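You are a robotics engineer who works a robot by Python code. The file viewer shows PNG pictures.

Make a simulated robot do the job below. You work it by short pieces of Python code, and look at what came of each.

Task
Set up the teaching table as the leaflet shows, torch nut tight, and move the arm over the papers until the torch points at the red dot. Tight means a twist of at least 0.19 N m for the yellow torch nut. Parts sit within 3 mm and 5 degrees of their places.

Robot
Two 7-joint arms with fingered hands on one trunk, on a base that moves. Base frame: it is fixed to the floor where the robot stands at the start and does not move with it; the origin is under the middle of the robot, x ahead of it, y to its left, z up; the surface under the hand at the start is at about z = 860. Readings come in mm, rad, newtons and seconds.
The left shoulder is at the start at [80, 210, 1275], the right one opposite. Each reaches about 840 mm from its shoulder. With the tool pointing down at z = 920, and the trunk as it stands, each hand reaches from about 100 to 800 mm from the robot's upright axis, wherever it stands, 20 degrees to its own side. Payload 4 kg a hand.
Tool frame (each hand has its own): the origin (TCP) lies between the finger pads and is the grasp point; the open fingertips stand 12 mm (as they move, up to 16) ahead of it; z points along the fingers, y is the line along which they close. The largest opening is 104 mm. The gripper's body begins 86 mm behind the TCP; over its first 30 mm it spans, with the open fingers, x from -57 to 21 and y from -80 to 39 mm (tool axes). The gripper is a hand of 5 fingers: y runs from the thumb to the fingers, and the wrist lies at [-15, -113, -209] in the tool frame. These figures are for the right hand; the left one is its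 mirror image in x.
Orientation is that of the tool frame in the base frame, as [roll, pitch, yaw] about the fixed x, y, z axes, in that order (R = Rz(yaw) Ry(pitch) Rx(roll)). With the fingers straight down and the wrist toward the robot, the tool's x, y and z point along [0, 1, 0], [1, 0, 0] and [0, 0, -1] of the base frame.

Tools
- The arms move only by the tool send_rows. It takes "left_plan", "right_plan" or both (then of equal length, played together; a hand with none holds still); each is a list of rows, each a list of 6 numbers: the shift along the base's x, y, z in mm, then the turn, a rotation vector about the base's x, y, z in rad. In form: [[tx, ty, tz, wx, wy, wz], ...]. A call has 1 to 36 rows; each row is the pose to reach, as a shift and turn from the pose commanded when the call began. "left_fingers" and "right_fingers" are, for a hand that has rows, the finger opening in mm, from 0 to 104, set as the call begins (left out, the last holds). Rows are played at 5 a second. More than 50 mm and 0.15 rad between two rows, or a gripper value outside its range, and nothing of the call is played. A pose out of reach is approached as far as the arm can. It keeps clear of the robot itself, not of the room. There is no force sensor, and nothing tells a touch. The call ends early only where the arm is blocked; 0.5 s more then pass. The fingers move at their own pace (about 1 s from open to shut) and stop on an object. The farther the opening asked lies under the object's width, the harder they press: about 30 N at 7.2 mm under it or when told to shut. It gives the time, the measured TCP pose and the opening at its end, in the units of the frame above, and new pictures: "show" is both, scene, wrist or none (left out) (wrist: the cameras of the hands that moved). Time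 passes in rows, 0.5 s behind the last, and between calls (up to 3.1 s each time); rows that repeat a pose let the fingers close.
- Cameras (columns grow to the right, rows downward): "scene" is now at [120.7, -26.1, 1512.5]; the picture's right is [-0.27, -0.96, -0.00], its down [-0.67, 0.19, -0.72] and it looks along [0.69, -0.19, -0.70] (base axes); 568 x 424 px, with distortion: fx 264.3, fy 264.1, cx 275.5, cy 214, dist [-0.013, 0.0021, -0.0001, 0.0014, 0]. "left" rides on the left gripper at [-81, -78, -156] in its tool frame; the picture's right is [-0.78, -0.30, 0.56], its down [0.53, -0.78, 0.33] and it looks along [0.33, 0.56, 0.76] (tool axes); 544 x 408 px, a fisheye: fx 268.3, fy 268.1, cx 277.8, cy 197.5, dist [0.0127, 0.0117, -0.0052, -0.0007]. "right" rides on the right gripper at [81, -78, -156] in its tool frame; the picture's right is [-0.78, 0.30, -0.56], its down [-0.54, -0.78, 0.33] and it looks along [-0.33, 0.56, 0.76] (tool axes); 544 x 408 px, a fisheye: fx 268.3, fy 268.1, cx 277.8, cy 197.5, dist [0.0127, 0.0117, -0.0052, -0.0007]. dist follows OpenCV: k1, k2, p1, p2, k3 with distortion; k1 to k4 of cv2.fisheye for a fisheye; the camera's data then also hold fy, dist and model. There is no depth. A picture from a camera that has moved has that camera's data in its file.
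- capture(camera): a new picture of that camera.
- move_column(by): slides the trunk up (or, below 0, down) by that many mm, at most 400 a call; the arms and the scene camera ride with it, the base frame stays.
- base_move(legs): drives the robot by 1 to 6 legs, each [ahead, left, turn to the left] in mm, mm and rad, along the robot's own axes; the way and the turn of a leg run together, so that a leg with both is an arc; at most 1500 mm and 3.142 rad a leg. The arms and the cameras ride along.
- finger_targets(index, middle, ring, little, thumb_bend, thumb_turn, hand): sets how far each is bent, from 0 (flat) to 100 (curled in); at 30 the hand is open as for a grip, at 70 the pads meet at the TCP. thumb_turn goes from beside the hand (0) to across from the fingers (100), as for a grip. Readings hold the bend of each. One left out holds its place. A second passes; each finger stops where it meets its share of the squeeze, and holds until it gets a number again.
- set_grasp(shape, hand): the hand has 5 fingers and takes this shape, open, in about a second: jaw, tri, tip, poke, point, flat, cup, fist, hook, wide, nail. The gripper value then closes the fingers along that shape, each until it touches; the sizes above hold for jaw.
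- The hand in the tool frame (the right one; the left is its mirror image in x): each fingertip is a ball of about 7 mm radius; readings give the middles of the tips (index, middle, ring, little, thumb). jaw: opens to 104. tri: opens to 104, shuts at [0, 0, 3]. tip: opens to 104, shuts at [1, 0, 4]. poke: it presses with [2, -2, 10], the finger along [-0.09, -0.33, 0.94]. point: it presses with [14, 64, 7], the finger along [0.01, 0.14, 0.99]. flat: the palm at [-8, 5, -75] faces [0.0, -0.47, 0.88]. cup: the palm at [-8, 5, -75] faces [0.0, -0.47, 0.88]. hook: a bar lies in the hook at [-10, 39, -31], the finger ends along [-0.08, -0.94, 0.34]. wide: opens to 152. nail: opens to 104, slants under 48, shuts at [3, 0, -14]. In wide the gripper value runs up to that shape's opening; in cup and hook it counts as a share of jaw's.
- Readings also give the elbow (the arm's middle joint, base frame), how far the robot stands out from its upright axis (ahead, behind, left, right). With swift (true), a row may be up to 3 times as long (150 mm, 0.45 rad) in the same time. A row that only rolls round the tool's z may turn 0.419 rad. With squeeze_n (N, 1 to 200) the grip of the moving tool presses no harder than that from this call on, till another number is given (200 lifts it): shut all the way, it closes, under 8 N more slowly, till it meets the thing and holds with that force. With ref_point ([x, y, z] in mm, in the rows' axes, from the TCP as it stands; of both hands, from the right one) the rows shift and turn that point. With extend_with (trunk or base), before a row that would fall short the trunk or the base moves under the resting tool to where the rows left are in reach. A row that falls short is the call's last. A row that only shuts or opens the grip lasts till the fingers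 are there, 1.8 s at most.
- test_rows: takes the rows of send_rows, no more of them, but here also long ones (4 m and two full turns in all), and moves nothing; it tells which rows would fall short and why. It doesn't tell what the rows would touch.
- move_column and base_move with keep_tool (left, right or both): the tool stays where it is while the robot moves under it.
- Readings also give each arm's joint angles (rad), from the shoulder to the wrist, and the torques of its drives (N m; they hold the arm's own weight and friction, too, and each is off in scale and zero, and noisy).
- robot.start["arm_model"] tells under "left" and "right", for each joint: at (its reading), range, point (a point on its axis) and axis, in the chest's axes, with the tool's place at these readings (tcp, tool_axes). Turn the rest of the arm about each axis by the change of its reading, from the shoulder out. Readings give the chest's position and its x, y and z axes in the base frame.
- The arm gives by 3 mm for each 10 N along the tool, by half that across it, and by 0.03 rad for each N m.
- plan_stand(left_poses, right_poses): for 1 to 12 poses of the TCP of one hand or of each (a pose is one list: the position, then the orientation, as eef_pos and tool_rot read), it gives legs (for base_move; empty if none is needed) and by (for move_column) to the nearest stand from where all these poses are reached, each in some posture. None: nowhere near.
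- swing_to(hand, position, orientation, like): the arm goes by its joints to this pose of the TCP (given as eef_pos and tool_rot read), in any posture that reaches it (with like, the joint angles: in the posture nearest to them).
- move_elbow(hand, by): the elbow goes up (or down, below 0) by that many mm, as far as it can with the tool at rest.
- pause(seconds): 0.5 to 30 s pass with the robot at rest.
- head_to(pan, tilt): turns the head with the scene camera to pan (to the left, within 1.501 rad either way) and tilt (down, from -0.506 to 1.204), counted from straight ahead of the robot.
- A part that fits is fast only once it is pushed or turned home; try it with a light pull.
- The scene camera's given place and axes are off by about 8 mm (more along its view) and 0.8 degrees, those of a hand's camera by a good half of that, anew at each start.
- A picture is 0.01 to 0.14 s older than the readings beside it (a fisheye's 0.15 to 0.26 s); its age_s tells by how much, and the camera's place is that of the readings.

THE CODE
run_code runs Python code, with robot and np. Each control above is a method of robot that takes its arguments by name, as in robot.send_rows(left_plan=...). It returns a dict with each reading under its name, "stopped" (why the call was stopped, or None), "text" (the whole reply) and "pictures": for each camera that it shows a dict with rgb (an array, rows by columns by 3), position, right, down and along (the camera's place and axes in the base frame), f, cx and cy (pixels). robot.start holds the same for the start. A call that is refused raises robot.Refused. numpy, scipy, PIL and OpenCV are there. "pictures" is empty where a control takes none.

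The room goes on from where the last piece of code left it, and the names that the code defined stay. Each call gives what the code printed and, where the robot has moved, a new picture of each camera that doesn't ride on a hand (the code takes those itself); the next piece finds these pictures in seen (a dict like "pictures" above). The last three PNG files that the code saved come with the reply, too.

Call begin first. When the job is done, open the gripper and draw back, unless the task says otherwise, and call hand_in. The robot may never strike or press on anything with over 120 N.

Request:
begin()

```text
The code runs in /workdir/runs/start0.
time: 0.0
left_eef_pos: [586.1, 90.2, 1228.9]
left_tool_rot: [-3.14, -0.001, 1.572]
left_grip_width: 104.0
left_shape: jaw
left_bend: [30.0, 30.0, 30.0, 30.0, 30.0, 97.0]
left_fingertips: [[-6.1, 57.6, 3.2], [10.7, 59.2, 3.8], [27.6, 59.6, 0.5], [42.9, 57.6, -18.6], [1.0, -58.8, 2.5]]
left_joint angles: [-0.565, 1.33, 0.449, 1.396, -0.653, -1.899, -0.166]
left_joint torques: [0.5, 14.63, -3.24, 2.03, 0.17, 0.85, -0.17]
left_elbow: [321.4, 51.0, 1185.9]
right_eef_pos: [492.6, -328.0, 1243.2]
right_tool_rot: [-3.14, -0.003, 1.57]
right_grip_width: 103.6
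right_shape: jaw
right_bend: [30.0, 30.0, 30.0, 30.0, 30.0, 97.0]
right_fingertips: [[5.8, 57.8, 2.3], [-10.9, 58.4, 3.6], [-28.2, 59.2, -0.3], [-42.7, 57.1, -18.2], [-0.8, -59.0, 1.8]]
right_joint angles: [0.904, 1.379, -0.583, 1.681, 1.025, -1.97, 0.332]
right_joint torques: [0.54, 13.24, 4.05, 0.33, -0.25, 0.89, -0.08]
right_elbow: [251.8, -447.2, 1201.9]
trunk travel left (down, up): [-650.0, 190.0]
robot x, y, heading: [0.6, 0.0, 0.0]
stands out: [661.0, 270.0, 297.0, 520.0]
chest position: [3.2, -1.8, 1275.0]
chest axes: [[1.0, 0.0, -0.0029], [0.0, 1.0, 0.0013], [0.0029, -0.0013, 1.0]]
head pan, tilt: [-0.272, 0.77]
at 0 s; pictures: scene
```

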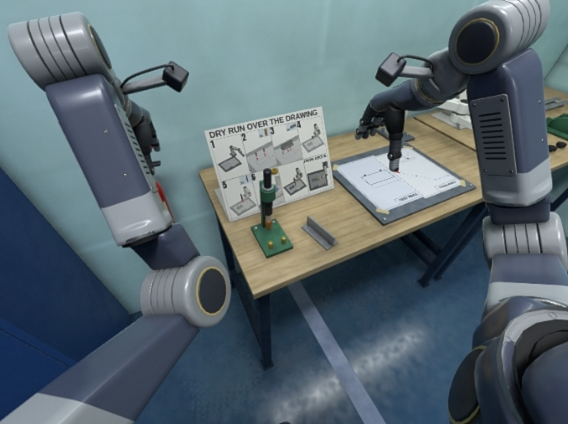

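```python
import numpy as np, cv2
from PIL import Image
print(robot.start.keys())
for k,v in robot.start.items():
    if k not in('pictures','text'): print(k, v)
for k,p in robot.start['pictures'].items():
    print(k,{a:b for a,b in p.items() if a!='rgb'})
def save(p,name,s=2,crop=None):
    im=Image.fromarray(p['rgb'])
    if crop: im=im.crop(crop)
    im=im.resize((int(im.width*s),int(im.height*s)),Image.LANCZOS); im.save(name)
save(robot.start['pictures']['scene'],'scene.png',4,(180,80,500,300))
for c in ('left','right'):
    r=robot.capture(camera=c)
    save(r['pictures'][c],c+'.png',2)
    print({a:b for a,b in r['pictures'][c].items() if a!='rgb'})
```

```text
dict_keys(['stopped', 'text', 'time', 'left_eef_pos', 'left_tool_rot', 'left_grip_width', 'left_shape', 'left_bend', 'left_fingertips', 'left_joint angles', 'left_joint torques', 'left_elbow', 'right_eef_pos', 'right_tool_rot', 'right_grip_width', 'right_shape', 'right_bend', 'right_fingertips', 'right_joint angles', 'right_joint torques', 'right_elbow', 'trunk travel left (down, up)', 'robot x, y, heading', 'stands out', 'chest position', 'chest axes', 'head pan, tilt', 'pictures', 'arm_model'])
stopped None
time 0.0
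left_eef_pos [586.1, 90.2, 1228.9]
left_tool_rot [-3.14, -0.001, 1.572]
left_grip_width 104.0
left_shape jaw
left_bend [30.0, 30.0, 30.0, 30.0, 30.0, 97.0]
left_fingertips [[-6.1, 57.6, 3.2], [10.7, 59.2, 3.8], [27.6, 59.6, 0.5], [42.9, 57.6, -18.6], [1.0, -58.8, 2.5]]
left_joint angles [-0.565, 1.33, 0.449, 1.396, -0.653, -1.899, -0.166]
left_joint torques [0.5, 14.63, -3.24, 2.03, 0.17, 0.85, -0.17]
left_elbow [321.4, 51.0, 1185.9]
right_eef_pos [492.6, -328.0, 1243.2]
right_tool_rot [-3.14, -0.003, 1.57]
right_grip_width 103.6
right_shape jaw
right_bend [30.0, 30.0, 30.0, 30.0, 30.0, 97.0]
right_fingertips [[5.8, 57.8, 2.3], [-10.9, 58.4, 3.6], [-28.2, 59.2, -0.3], [-42.7, 57.1, -18.2], [-0.8, -59.0, 1.8]]
right_joint angles [0.904, 1.379, -0.583, 1.681, 1.025, -1.97, 0.332]
right_joint torques [0.54, 13.24, 4.05, 0.33, -0.25, 0.89, -0.08]
right_elbow [251.8, -447.2, 1201.9]
trunk travel left (down, up) [-650.0, 190.0]
robot x, y, heading [0.6, 0.0, 0.0]
stands out [661.0, 270.0, 297.0, 520.0]
chest position [3.2, -1.8, 1275.0]
chest axes [[1.0, 0.0, -0.0029], [0.0, 1.0, 0.0013], [0.0029, -0.0013, 1.0]]
head pan, tilt [-0.272, 0.77]
arm_model {'left': {'at': [-0.56566, 1.33012, 0.44838, 1.39626, -0.65206, -1.89944, -0.16616], 'range': [[-1.8675, 1.8675], [-1.15192, 2.16421], [-2.56563, 2.56563], [0.03491, 2.56563], [-2.86234, 2.86234], [-2.00713, 2.00713], [-3.00197, 3.00197]], 'point': [[76.1, 211.8, 70.0], [76.3, 211.7, 0.0], [150.1, 164.8, -21.1], [314.2, 50.4, -88.0], [352.0, 76.6, -1.5], [463.7, 108.8, 166.2], [506.1, 108.7, 110.5]], 'axis': [[-0.0029, 0.0013, 1.0], [-0.536, -0.8442, -0.0005], [-0.8206, 0.5208, 0.2352], [-0.397, -0.8156, 0.4209], [-0.5473, -0.1578, -0.8219], [0.1315, -0.9861, 0.1017], [-0.6056, 0.0013, 0.7958]], 'slides': [False, False, False, False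, False, False, False], 'tcp': [578.1, 93.5, -42.5], 'tool_axes': [[0.0001, 1.0, -0.0015], [1.0, -0.0001, 0.0047], [0.0047, -0.0015, -1.0]]}, 'right': {'at': [0.90373, 1.37951, -0.58311, 1.68128, 1.02521, -1.9696, 0.33074], 'range': [[-1.8675, 1.8675], [-1.15192, 2.16421], [-2.56563, 2.56563], [0.03491, 2.56563], [-2.86234, 2.86234], [-2.00713, 2.00713], [-3.00197, 3.00197]], 'point': [[76.0, -208.2, 70.6], [76.3, -208.3, 0.6], [131.0, -277.8, -16.3], [248.1, -444.1, -72.0], [278.8, -400.4, 10.2], [372.3, -339.1, 180.8], [414.7, -339.1, 125.1]], 'axis': [[0.0029, -0.0013, -1.0], [-0.7857, -0.6187, -0.0015], [0.6079, -0.7716, -0.1874], [-0.5926, -0.598, 0.5396], [0.4581, 0.3007, 0.8365], [0.2587, -0.9454, 0.1982], [0.6058, -0.001, -0.7957]], 'slides': [False, False, False, False, False, False, False], 'tcp': [486.8, -324.4, -27.9], 'tool_axes': [[-0.0003, 1.0, -0.0015], [1.0, 0.0003, 0.0049], [0.0049, -0.0015, -1.0]]}}
scene {'position': array([ 120.7,  -26.1, 1512.5]), 'right': array([-2.687e-01, -9.632e-01, -5.000e-04]), 'down': array([-0.6723,  0.1879, -0.7161]), 'along': array([ 0.6898, -0.1921, -0.698 ]), 'f': 264.3, 'cx': 275.5, 'cy': 214.0, 'fy': 264.1, 'dist': array([-0.013 ,  0.0021, -0.0001,  0.0014,  0.    ]), 'model': 'radial', 'age_s': 0.105}
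right {'position': array([ 416.2, -248.1, 1399.4]), 'right': array([ 0.2958, -0.7768,  0.556 ]), 'down': array([-0.7773, -0.5341, -0.3326]), 'along': array([ 0.5553, -0.3337, -0.7618]), 'f': 268.3, 'cx': 277.8, 'cy': 197.5, 'fy': 268.1, 'dist': array([ 0.0127,  0.0117, -0.0052, -0.0007]), 'model': 'fisheye', 'age_s': 0.221}
left {'position': array([ 507.2,    9. , 1385.3]), 'right': array([-0.2973, -0.7758, -0.5565]), 'down': array([-0.7772,  0.5352, -0.3309]), 'along': array([ 0.5546,  0.3341, -0.7621]), 'f': 268.3, 'cx': 277.8, 'cy': 197.5, 'fy': 268.1, 'dist': array([ 0.0127,  0.0117, -0.0052, -0.0007]), 'model': 'fisheye', 'age_s': 0.176}
{'position': array([ 507.2,    9. , 1385.3]), 'right': array([-0.2973, -0.7758, -0.5565]), 'down': array([-0.7772,  0.5352, -0.3309]), 'along': array([ 0.5546,  0.3341, -0.7621]), 'f': 268.3, 'cx': 277.8, 'cy': 197.5, 'fy': 268.1, 'dist': array([ 0.0127,  0.0117, -0.0052, -0.0007]), 'model': 'fisheye', 'age_s': 0.176}
{'position': array([ 416.2, -248.1, 1399.4]), 'right': array([ 0.2958, -0.7768,  0.556 ]), 'down': array([-0.7773, -0.5341, -0.3326]), 'along': array([ 0.5553, -0.3337, -0.7618]), 'f': 268.3, 'cx': 277.8, 'cy': 197.5, 'fy': 268.1, 'dist': array([ 0.0127,  0.0117, -0.0052, -0.0007]), 'model': 'fisheye', 'age_s': 0.221}
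at 0 s; pictures: scene.png, left.png, right.png
```

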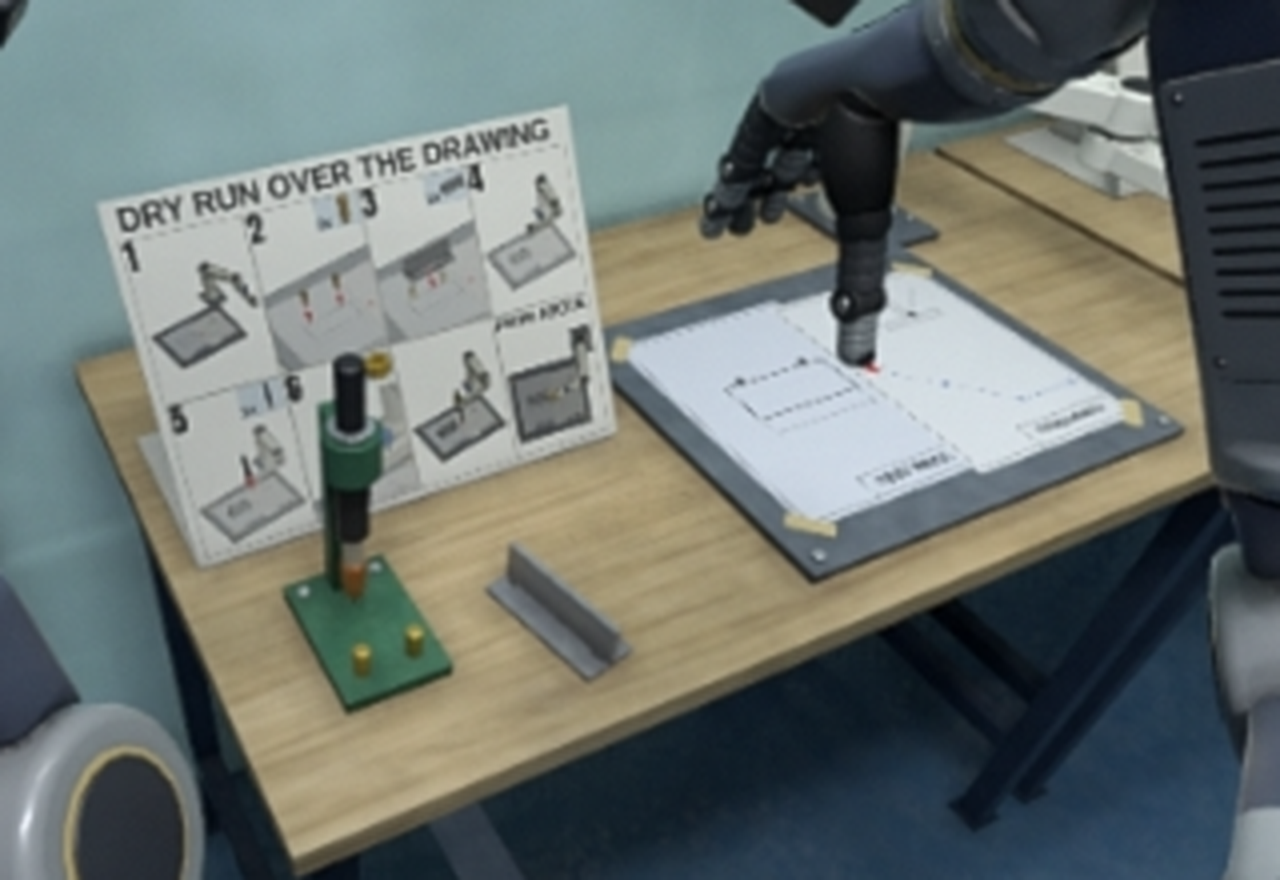

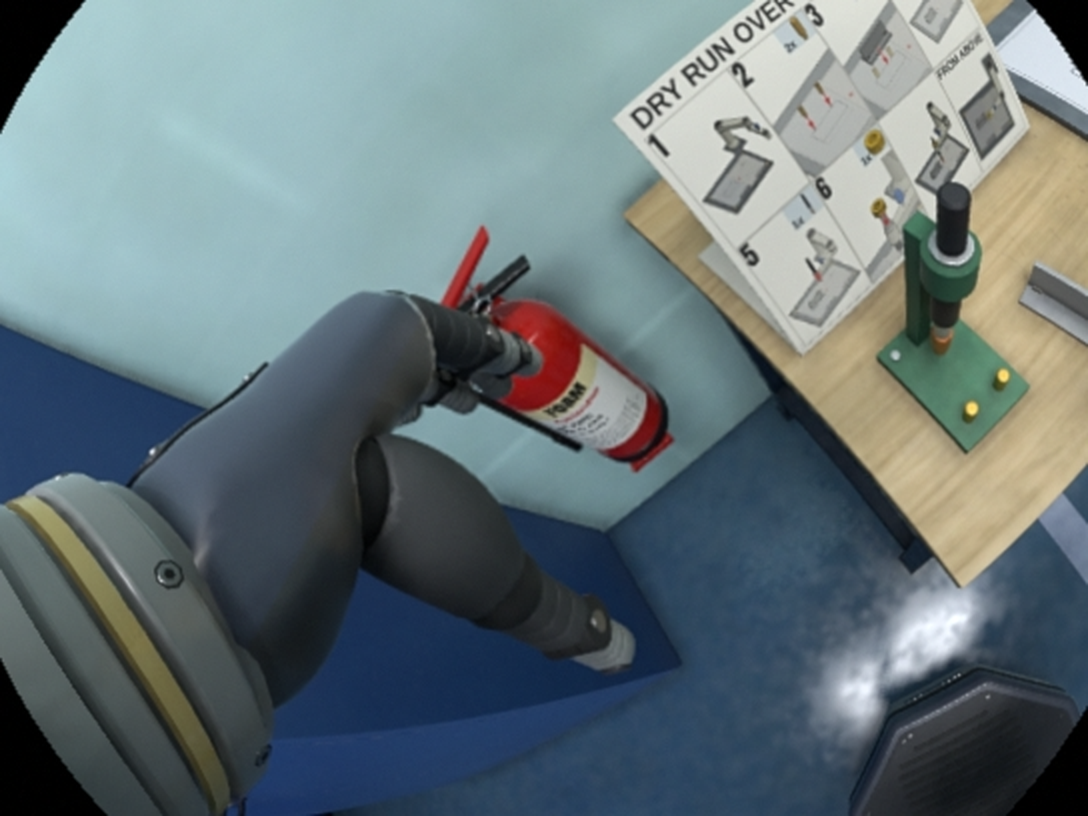

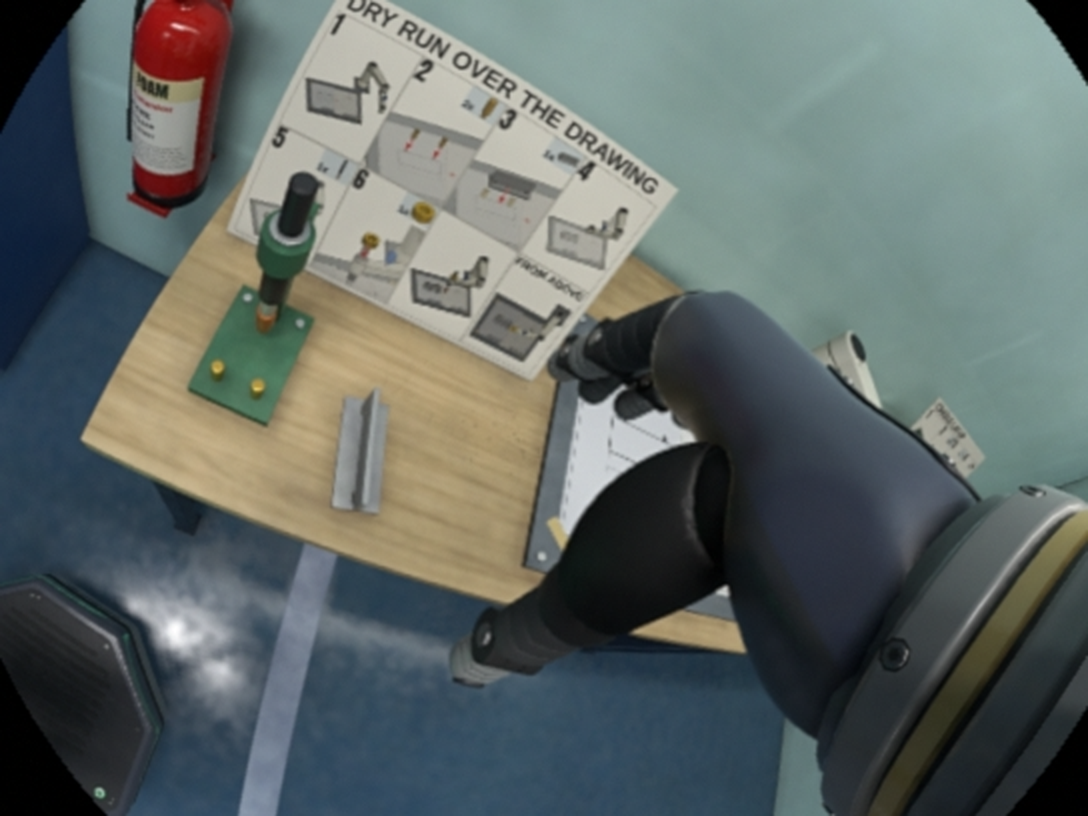

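```python
from scipy.spatial.transform import Rotation as Rot
def Rc(p): return np.array([p['right'],p['down'],p['along']]).T
def ray(p,u,v):
    K=np.array([[p['f'],0,p['cx']],[0,p['fy'],p['cy']],[0,0,1.]])
    pt=np.array([[[u,v]]],float)
    if p['model']=='fisheye':
        x=(u-p['cx'])/p['f'];y=(v-p['cy'])/p['fy'];td=np.hypot(x,y);t=td;k=p['dist']
        for i in range(20): t=td/(1+k[0]*t**2+k[1]*t**4+k[2]*t**6+k[3]*t**8)
        d=np.array([x/max(td,1e-9)*np.sin(t),y/max(td,1e-9)*np.sin(t),np.cos(t)])
    else:
        n=cv2.undistortPoints(pt,K,np.array(p['dist']))[0,0]; d=np.array([n[0],n[1],1.])
    d=Rc(p)@d
    return d/np.linalg.norm(d)
def proj(p,X):
    X=np.asarray(X,float); c=(X-p['position'])@Rc(p); k=p['dist']
    x,y,z=c[...,0],c[...,1],c[...,2]
    if p['model']=='fisheye':
        r=np.hypot(x,y);t=np.arctan2(r,z);td=t*(1+k[0]*t**2+k[1]*t**4+k[2]*t**6+k[3]*t**8)
        a=x/np.maximum(r,1e-9)*td;b=y/np.maximum(r,1e-9)*td
    else:
        x=x/z;y=y/z;r2=x*x+y*y;s=1+k[0]*r2+k[1]*r2**2+k[4]*r2**3
        a=x*s+2*k[2]*x*y+k[3]*(r2+2*x*x);b=y*s+k[2]*(r2+2*y*y)+2*k[3]*x*y
    return np.stack([p['f']*a+p['cx'],p['fy']*b+p['cy']],-1)
def onz(p,u,v,z):
    d=ray(p,u,v);return p['position']+d*(z-p['position'][2])/d[2]
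def tri(obs):
    A=np.zeros((3,3));b=np.zeros(3)
    for p,u,v in obs:
        d=ray(p,u,v);M=np.eye(3)-np.outer(d,d);A+=M;b+=M@p['position']
    X=np.linalg.solve(A,b)
    return X,[np.round(proj(p,X)-[u,v],1) for p,u,v in obs]
np.set_printoptions(precision=3,suppress=True,linewidth=160)
S0=robot.start['pictures']['scene']
for n,uv in dict(c1=(255,296),c2=(200,172),edge=(482,200),plate1=(384,224),plate2=(475,187),plate3=(331,163),T=(320,235),hold=(272,240),leaf1=(230,221),leaf2=(334,188)).items(): print(n,onz(S0,*uv,860))
r=robot.head_to(pan=-0.8,tilt=0.6)
save(r['pictures']['scene'],'scene.png',2)
```

```text
c1 [476.22 -67.7  860.  ]
c2 [1097.543   34.082  860.   ]
edge [ 629.443 -972.43   860.   ]
plate1 [ 619.011 -548.341  860.   ]
plate2 [  700.512 -1008.832   860.   ]
plate3 [1010.402 -528.074  860.   ]
T [ 631.544 -319.312  860.   ]
hold [ 653.194 -162.65   860.   ]
leaf1 [774.437 -45.313 860.   ]
leaf2 [ 844.856 -466.645  860.   ]
at 1 s; pictures: scene, scene.png
```

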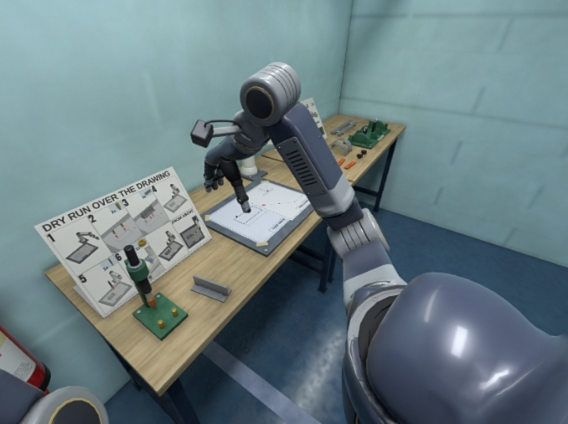

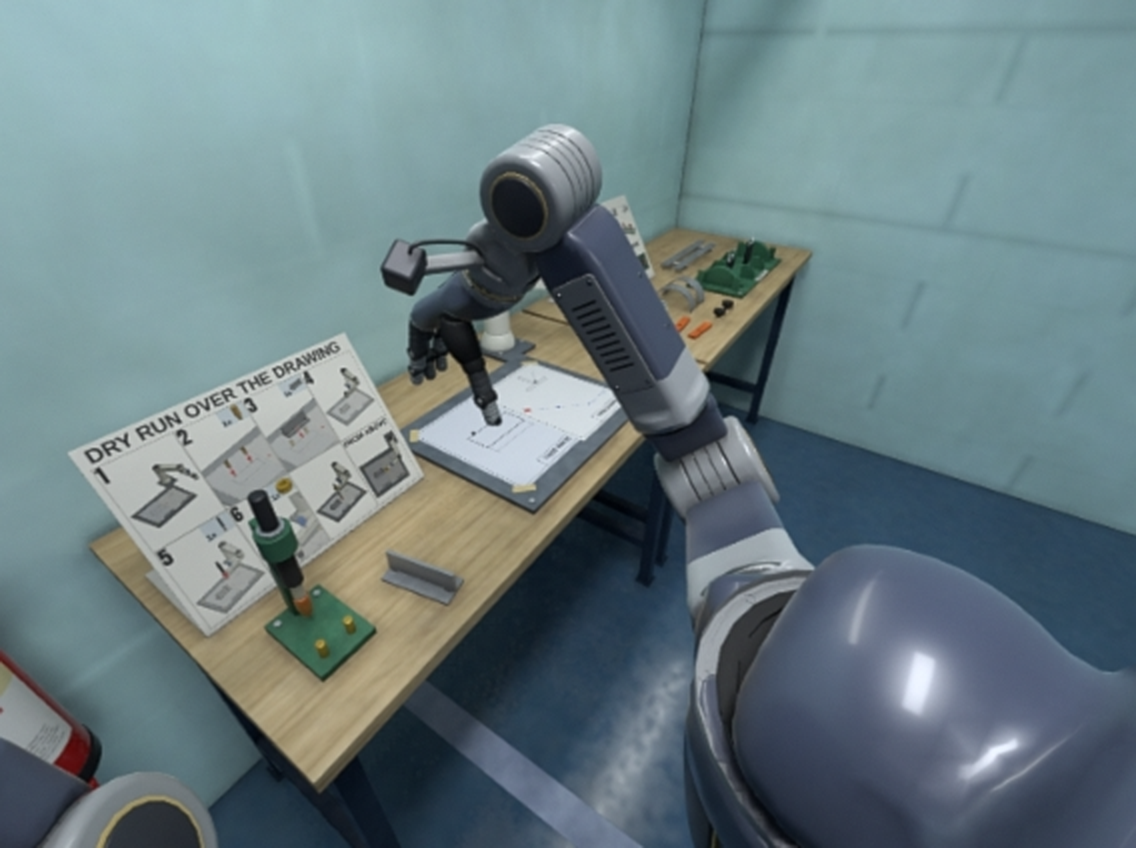

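```python
S1=r['pictures']['scene']
PR=robot.capture(camera='right')['pictures']['right'];PL=robot.capture(camera='left')['pictures']['left']
print('TL',tri([(S0,180+100/4,80+203/4),(PL,615/2,118/2),(S1,69/2,452/2)]))
print('TR',tri([(S0,180+567/4,80+106/4),(PR,677/2,189/2),(S1,345/2,333/2)]))
print('BL',tri([(S0,180+200/4,80+567/4),(PR,228/2,232/2),(PL,802/2,353/2)]))
print('BR',tri([(S0,180+617/4,80+434/4),(PR,530/2,379/2),(PL,1029/2,128/2)]))
print('torchtop',tri([(S0,180+349/4,80+362/4),(PR,303/2,183/2),(PL,954/2,193/2)]))
print('tablecorner',tri([(S0,180+297/4,80+862/4),(PR,82/2,438/2),(PL,961/2,586/2)]))
print('pin1',tri([(S0,180+361/4,80+651/4),(PR,217/2,368/2),(PL,971/2,408/2)]))
print('pin2',tri([(S0,180+414/4,80+632/4),(PR,258/2,385/2),(PL,1003/2,375/2)]))
```

```text
TL (array([ 878.044,  -20.547, 1141.644]), [array([0.1, 1.4]), array([ 1.1, -3.8]), array([-2.3,  0.8])])
TR (array([ 850.638, -383.138, 1183.92 ]), [array([2.5, 1.4]), array([ 2.6, -4.5]), array([-1.1,  1.9])])
BL (array([731.66 , -40.722, 891.258]), [array([-0.6,  1.9]), array([ 2.5, -4.8]), array([3.5, 1.4])])
BR (array([ 796.049, -434.147,  890.517]), [array([-1.5,  2.5]), array([ 2.6, -2.9]), array([ 2.7, -0.5])])
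torchtop (array([ 651.834, -148.9  , 1124.679]), [array([-1.4,  2.6]), array([ 4. , -4.8]), array([4.6, 0.3])])
tablecorner (array([466.493, -58.126, 877.34 ]), [array([-2.4,  1.4]), array([ 3. , -3.3]), array([4.4, 1.7])])
pin1 (array([ 587.863, -137.021,  920.685]), [array([-1.2,  2.3]), array([ 2.7, -5.1]), array([4.5, 0.9])])
pin2 (array([ 595.141, -178.71 ,  920.717]), [array([-1.2,  2.1]), array([ 2.4, -4.4]), array([4. , 0.5])])
at 1 s; pictures: none, as the robot has not moved
```

```python
import time,pickle
ST={'r':r}
def upd(r):
    ST['r']=r
    if r.get('stopped'): print('STOPPED:',r['stopped'])
    return r
def pose(h,r=None):
    r=r or ST['r']
    return np.array(r[h+'_eef_pos'],float),Rot.from_euler('xyz',r[h+'_tool_rot']).as_matrix()
CMD={}
def cmd(h):
    return CMD.get(h) or pose(h)
def rows_to(h,wps,step=40,astep=0.12,hold=0):
    p0,R0=cmd(h); p,R=p0,R0; rows=[]
    for (q,Q) in wps:
        q=np.array(q,float) if q is not None else p; Q=R if Q is None else Q
        rv=Rot.from_matrix(Q@R.T).as_rotvec()
        n=max(1,int(np.ceil(max(np.linalg.norm(q-p)/step,np.linalg.norm(rv)/astep)-1e-6)))
        for i in range(1,n+1):
            pi=p+(q-p)*i/n;Ri=Rot.from_rotvec(rv*i/n).as_matrix()@R
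            rows.append((pi,Ri))
        p,R=q,Q
    rows+= [rows[-1]]*hold
    return rows
def rel(rows,p0,R0): return [list(map(float,np.r_[p-p0,Rot.from_matrix(R@R0.T).as_rotvec()])) for p,R in rows]
def go(h,wps,step=40,astep=0.12,hold=0,fing=None,quiet=False,**kw):
    if isinstance(wps,tuple): wps=[wps]
    rows=rows_to(h,wps,step,astep,hold)
    while rows:
        ch=rows[:36];rows=rows[36:]
        a={h+'_plan':rel(ch,*cmd(h))}
        if fing is not None: a[h+'_fingers']=fing; fing=None
        r=upd(robot.send_rows(**a,**kw))
        CMD[h]=ch[-1]
        p,R=pose(h); e=p-ch[-1][0]; ea=Rot.from_matrix(R@ch[-1][1].T).as_rotvec()
        if r.get('stopped') or np.linalg.norm(e)>15:
            print('FELL SHORT',r['text'][:600]); CMD.pop(h); break
    if not quiet: print(h,'at',p,'err',e,ea,'grip',r[h+'_grip_width'],'t',r['time'])
    return r
def test(h,wps):
    if isinstance(wps,tuple): wps=[wps]
    p0,R0=cmd(h)
    t=robot.test_rows(**{h+'_plan':rel([(np.array(p,float),R) for p,R in wps],p0,R0)})
    print(t['text'][:900]); return t
def Rz(a): return Rot.from_rotvec([0,0,a]).as_matrix()
def Ry(a): return Rot.from_rotvec([0,a,0]).as_matrix()
def Rx(a): return Rot.from_rotvec([a,0,0]).as_matrix()
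DOWN=np.array([[0,1,0],[1,0,0],[0,0,-1.]]).T
PICS={}
def cap(c,name=None,s=2,crop=None,show=True):
    r=robot.capture(camera=c); p=r['pictures'][c]
    rr=r if 'right_eef_pos' in r else ST['r']
    if c!='scene': p['tcp']=pose(c,rr)
    p['cam']=c
    if name:
        PICS[name]=p
        if show: save(p,name+'.png',s,crop)
    return p
p=cap('right');print(p['tcp'])
CAMP={'right':np.array([81,-78,-156.]),'left':np.array([-81,-78,-156.])}
R=Rz(0.55)@Ry(-0.3)@DOWN
tcp=np.array([740,-400,1100.])
print('cam',tcp+R@CAMP['right'],R@np.array([-.33,.56,.76]))
test('right',(tcp,R))
```

```text
(array([ 492.3, -327.7, 1243.3]), array([[ 0.001,  1.   , -0.002],
       [ 1.   , -0.001,  0.003],
       [ 0.003, -0.002, -1.   ]]))
cam [ 594.833 -393.991 1225.982] [ 0.82   0.116 -0.561]
every row is in reach
right fingertips at the last pose, as now bent (base frame): [[785.0, -364.0, 1115.0], [795.0, -378.0, 1115.0], [803.0, -393.0, 1118.0], [804.0, -410.0, 1136.0], [693.0, -428.0, 1081.0]]
at 1 s; pictures: scene
```

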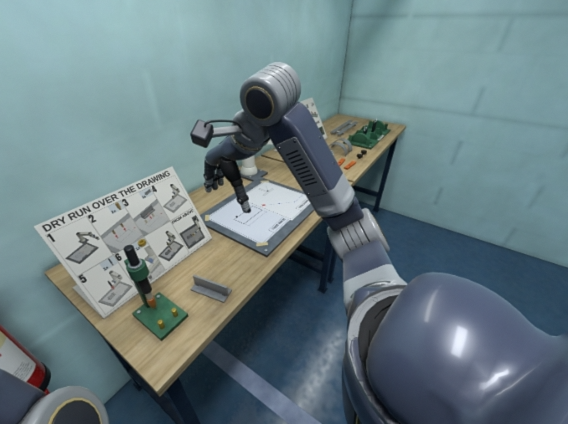

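```python
R=Rz(0.35)@Ry(-0.35)@DOWN
go('right',(np.array([700,-400,1060.]),R))
robot.pause(seconds=0.5)
p=cap('right','a1',2.5)
```

```text
right at [ 702.1 -398.4 1061.5] err [2.1 1.6 1.5] [-0.001  0.    -0.005] grip 103.7 t 4.1
at 5 s; pictures: scene, a1.png
```

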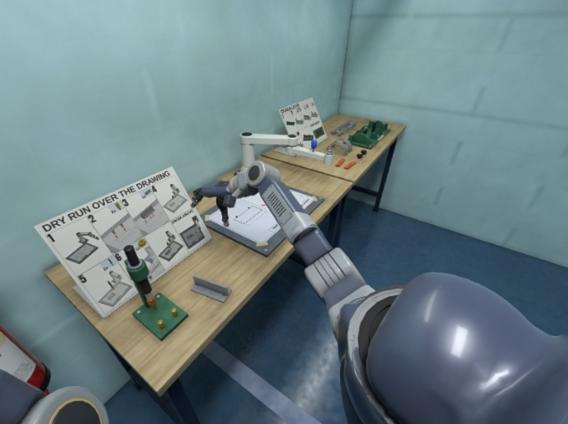

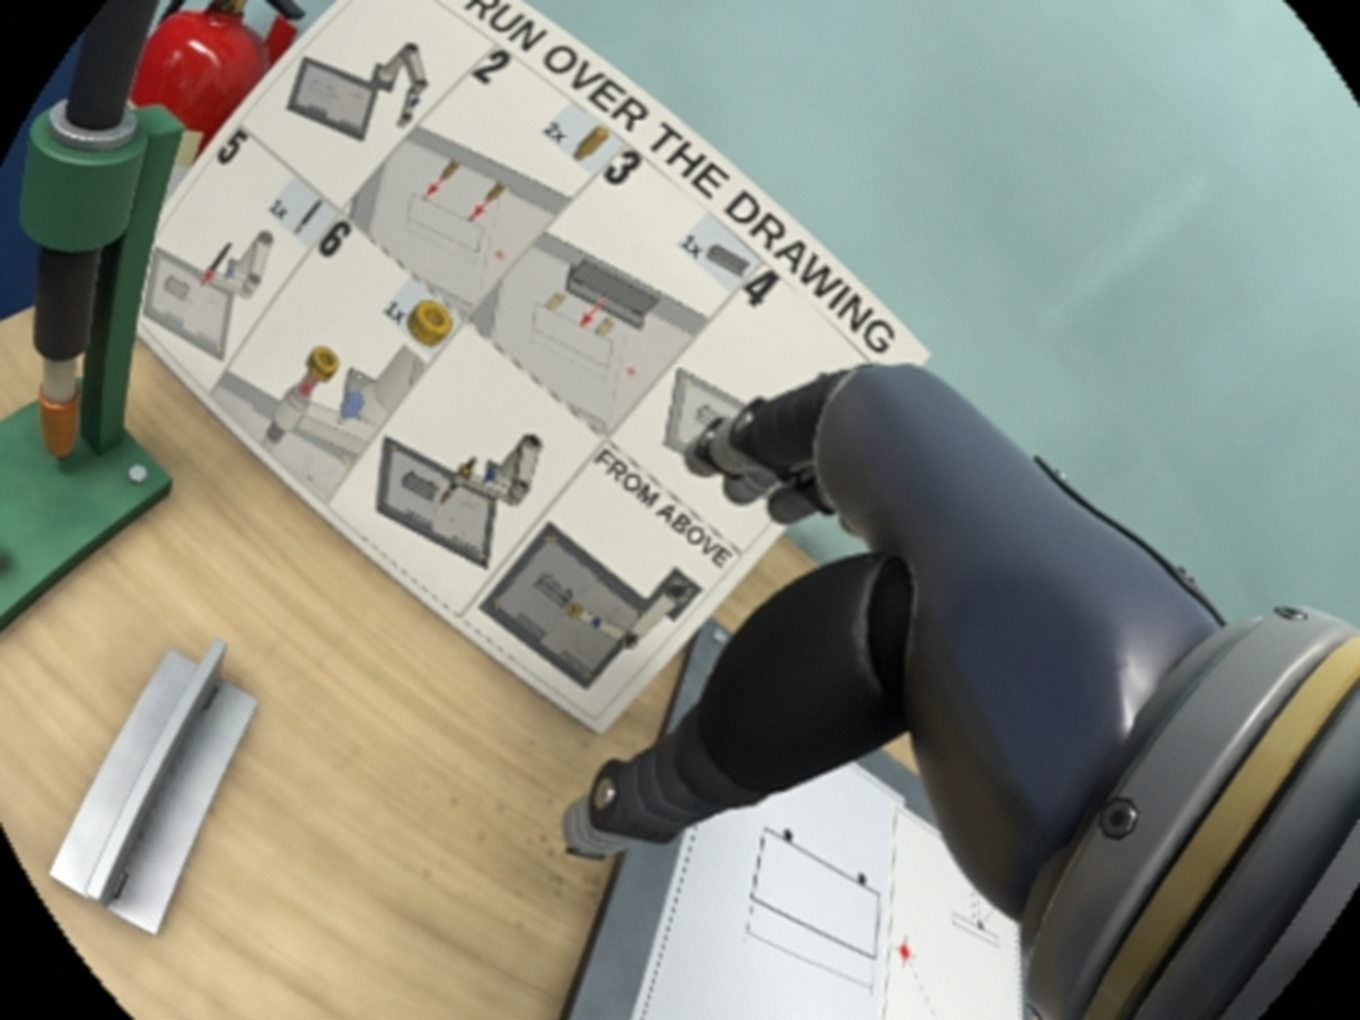

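```python
save(seen['scene'],'scene.png',5,(220,90,420,240))
A1=PICS['a1']
print('TR',tri([(A1,930/2.5,355/2.5),(PR,677/2,189/2)]))
print('BR',tri([(A1,600/2.5,733/2.5),(PR,530/2,379/2)]))
print(onz(A1,600/2.5,733/2.5,862))
R=Rz(0.25)@Ry(-0.35)@DOWN
go('right',(np.array([745,-440,1010.]),R),fing=40)
robot.pause(seconds=0.5)
p=cap('right','a2',2.5)
```

```text
TR (array([ 954.701, -421.272, 1119.797]), [array([-0.9, -0.4]), array([0.6, 0.2])])
BR (array([ 833.804, -455.514,  824.569]), [array([-0.9,  0.4]), array([ 0.5, -0.3])])
[ 806.555 -446.852  862.   ]
right at [ 748.8 -436.4 1010.3] err [3.8 3.6 0.3] [ 0.    -0.002  0.001] grip 50.9 t 5.6
at 6 s; pictures: scene, scene.png, a2.png
```

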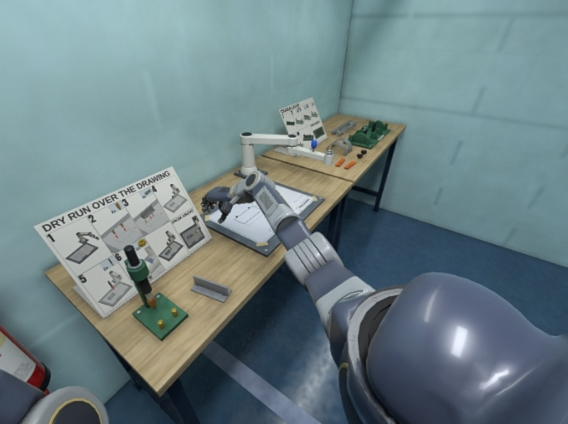

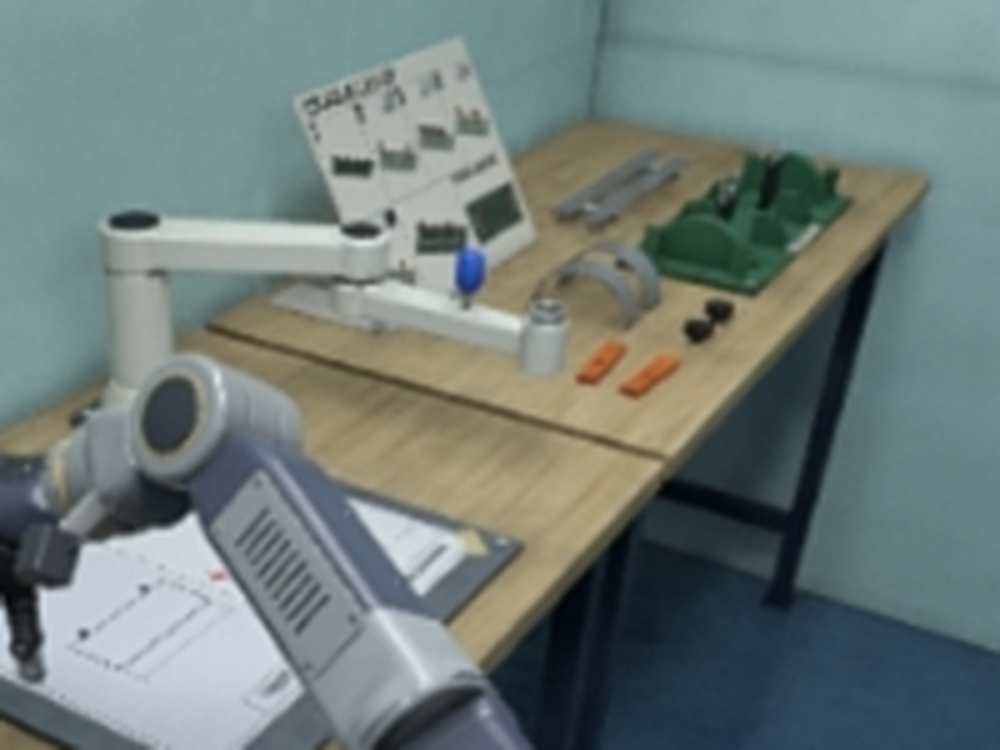

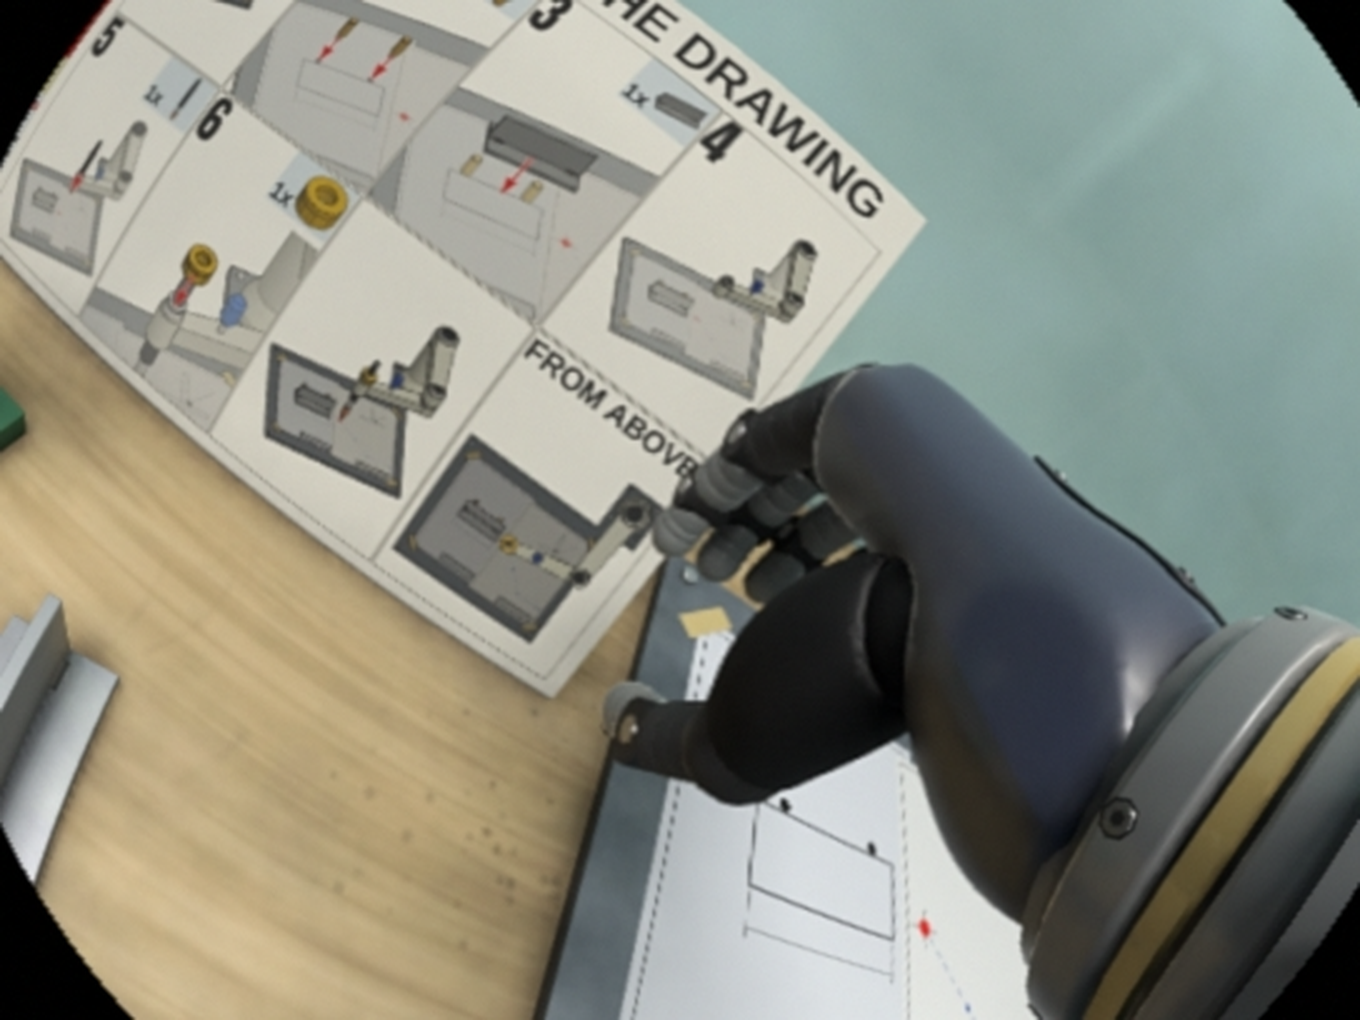

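```python
A2=PICS['a2']
print('TR',tri([(A1,930/2.5,355/2.5),(A2,927/2.5,221/2.5),(PR,677/2,189/2)]))
print('BR',tri([(A1,600/2.5,733/2.5),(A2,553/2.5,697/2.5),(PR,530/2,379/2)]))
def virt(p,u,v,fov=0.6,size=900,up=(0,0,1)):
    d=ray(p,u,v);x=np.cross(d,up);x/=np.linalg.norm(x);y=np.cross(d,x)
    g=(np.arange(size)-size/2)/(size/2)*np.tan(fov/2)
    X=p['position']+1000*(d+g[None,:,None]*x+g[:,None,None]*y)
    m=proj(p,X).astype(np.float32)
    return cv2.remap(p['rgb'],m[...,0],m[...,1],cv2.INTER_CUBIC)
Image.fromarray(virt(A2,200,130,1.1,1300)).save('v1.png')
R=Rz(0.45)@Ry(-0.35)@DOWN
go('right',[(np.array([745,-420,1100.]),R),(np.array([800,-360,1110.]),R)])
robot.pause(seconds=0.5)
p=cap('right','a3',2.5)
```

```text
TR (array([ 952.094, -421.602, 1121.314]), [array([-0.1, -0.5]), array([-1.8, -0.3]), array([1. , 0.5])])
BR (array([ 837.404, -457.003,  820.555]), [array([-0.5,  0.4]), array([-0.6,  0.4]), array([ 0.6, -0.5])])
FELL SHORT time: 7.9
left_eef_pos: [585.1, 90.7, 1230.1]
left_tool_rot: [-3.14, -0.001, 1.572]
left_grip_width: 104.0
left_shape: jaw
left_bend: [30.0, 30.0, 30.0, 30.0, 30.0, 97.0]
left_fingertips: [[-6.1, 57.6, 3.2], [10.7, 59.2, 3.8], [27.6, 59.6, 0.5], [42.9, 57.6, -18.6], [1.0, -58.8, 2.5]]
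left_joint angles: [-0.565, 1.33, 0.447, 1.4, -0.653, -1.902, -0.168]
left_joint torques: [1.48, 14.82, -3.21, 2.1, 0.36, 0.92, -0.14]
left_elbow: [321.4, 51.0, 1185.9]
right_eef_pos: [773.9, -391.9, 1104.0]
right_tool_rot: [2.792, 0.007, 2.019]
right_grip_width: 40.8
right_shape: jaw
right_bend: [55.0, 54.0, 54.
right at [ 773.9 -391.9 1104. ] err [-26.1 -31.9  -6. ] [-0.006 -0.003 -0.002] grip 40.8 t 7.9
at 8 s; pictures: scene, v1.png, a3.png
```

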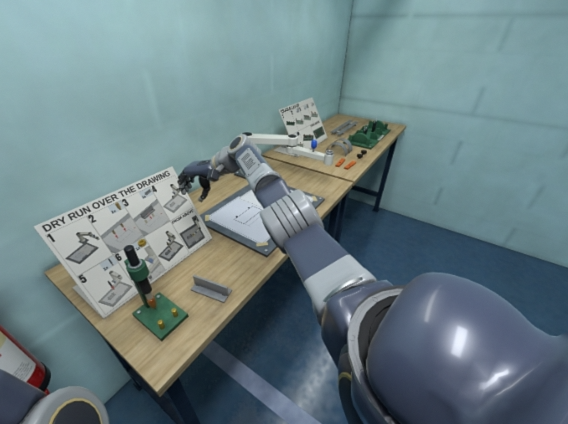

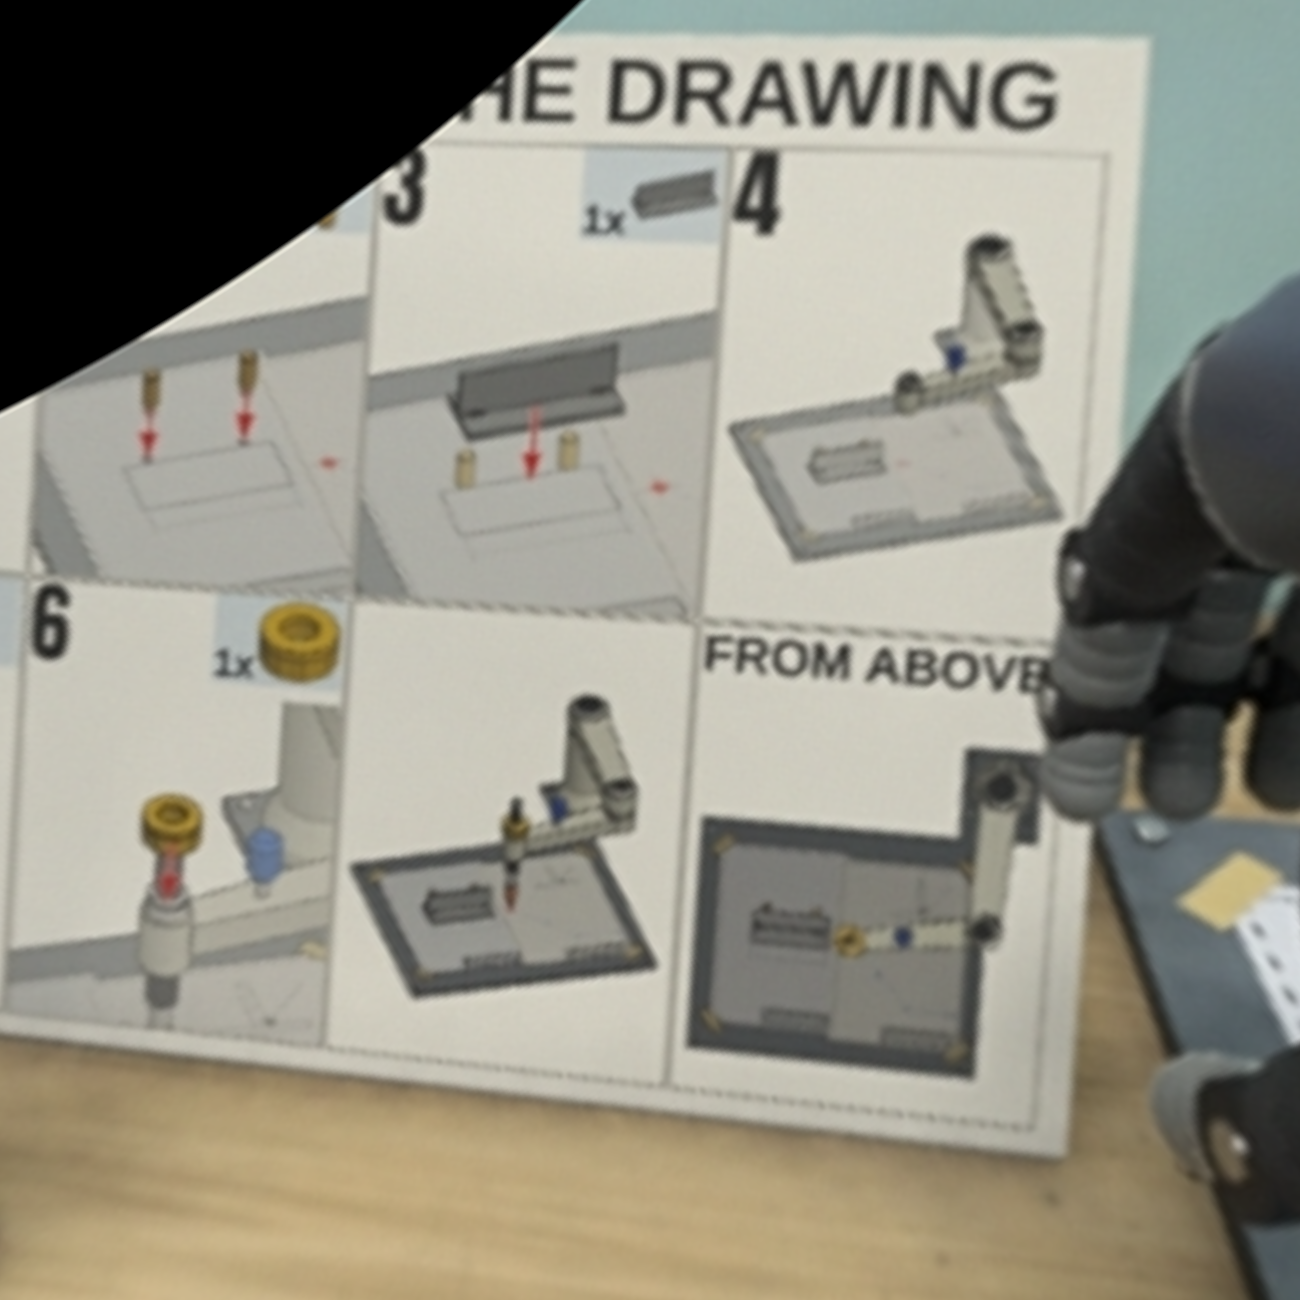

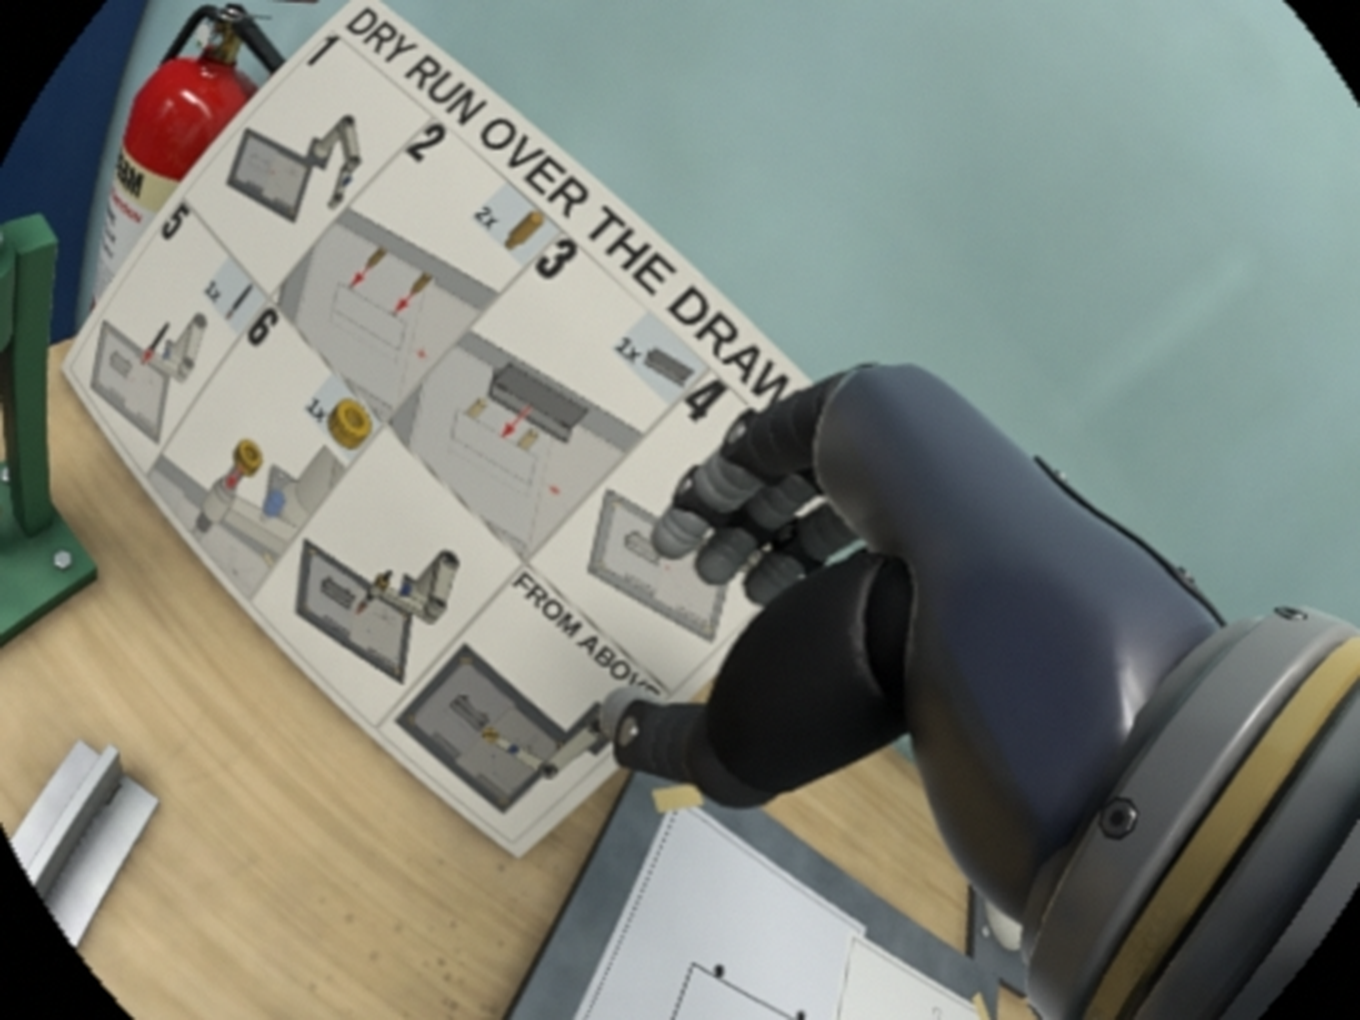

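```python
print(ST['r']['text'][-700:])
go('right',[(np.array([600,-380,1200.]),DOWN),(np.array([470,-380,1240.]),DOWN)],fing=104)
go('left',[(np.array([470,250,1240.]),DOWN)])
def base(legs,**kw):
    r=upd(robot.base_move(legs=legs,**kw)); CMD.clear()
    print('base',r['robot x, y, heading'],'out',r['stands out'],'t',r['time']); return r
r=base([[0,0,0.168],[0,-560,0]])
r=upd(robot.head_to(pan=0,tilt=0.75))
PICS['s2']=r['pictures']['scene'];save(PICS['s2'],'scene.png',2.5)
```

```text
, 0.5], [-42.1, 30.6, -11.6], [-0.5, -27.8, 2.7]]
right_joint angles: [0.48, 1.527, -0.431, 0.054, 1.312, -1.026, -1.169]
right_joint torques: [0.31, 19.33, 1.41, 5.17, 0.81, 0.55, -0.04]
right_elbow: [339.9, -353.7, 1241.3]
right hand out of reach, approached as far as the arm can: row 5 (row 5: joint 4 at its end (1 is at the shoulder); short by 17.0 mm and 0.0 rad)
right joints allow a turn about the tool's z of: [1.745, 0.0]
trunk travel left (down, up): [-650.0, 190.0]
robot x, y, heading: [0.6, 0.0, 0.0]
stands out: [828.0, 270.0, 297.0, 541.0]
chest position: [4.6, -1.8, 1276.1]
chest axes: [[1.0, 0.0, -0.0035], [0.0, 1.0, 0.0015], [0.0035, -0.0015, 1.0]]
head pan, tilt: [-0.799, 0.6]
right at [ 465.2 -379.5 1239.6] err [-4.8  0.5 -0.4] [-0.002 -0.004  0.   ] grip 96.0 t 10.9
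left at [ 469.4  250.6 1239.3] err [-0.6  0.6 -0.7] [0.001 0.002 0.001] grip 103.7 t 12.9
base [94.3, -551.2, 0.169] out [545.0, 270.0, 313.0, 562.0] t 17.0
at 19 s; pictures: scene, scene.png
```

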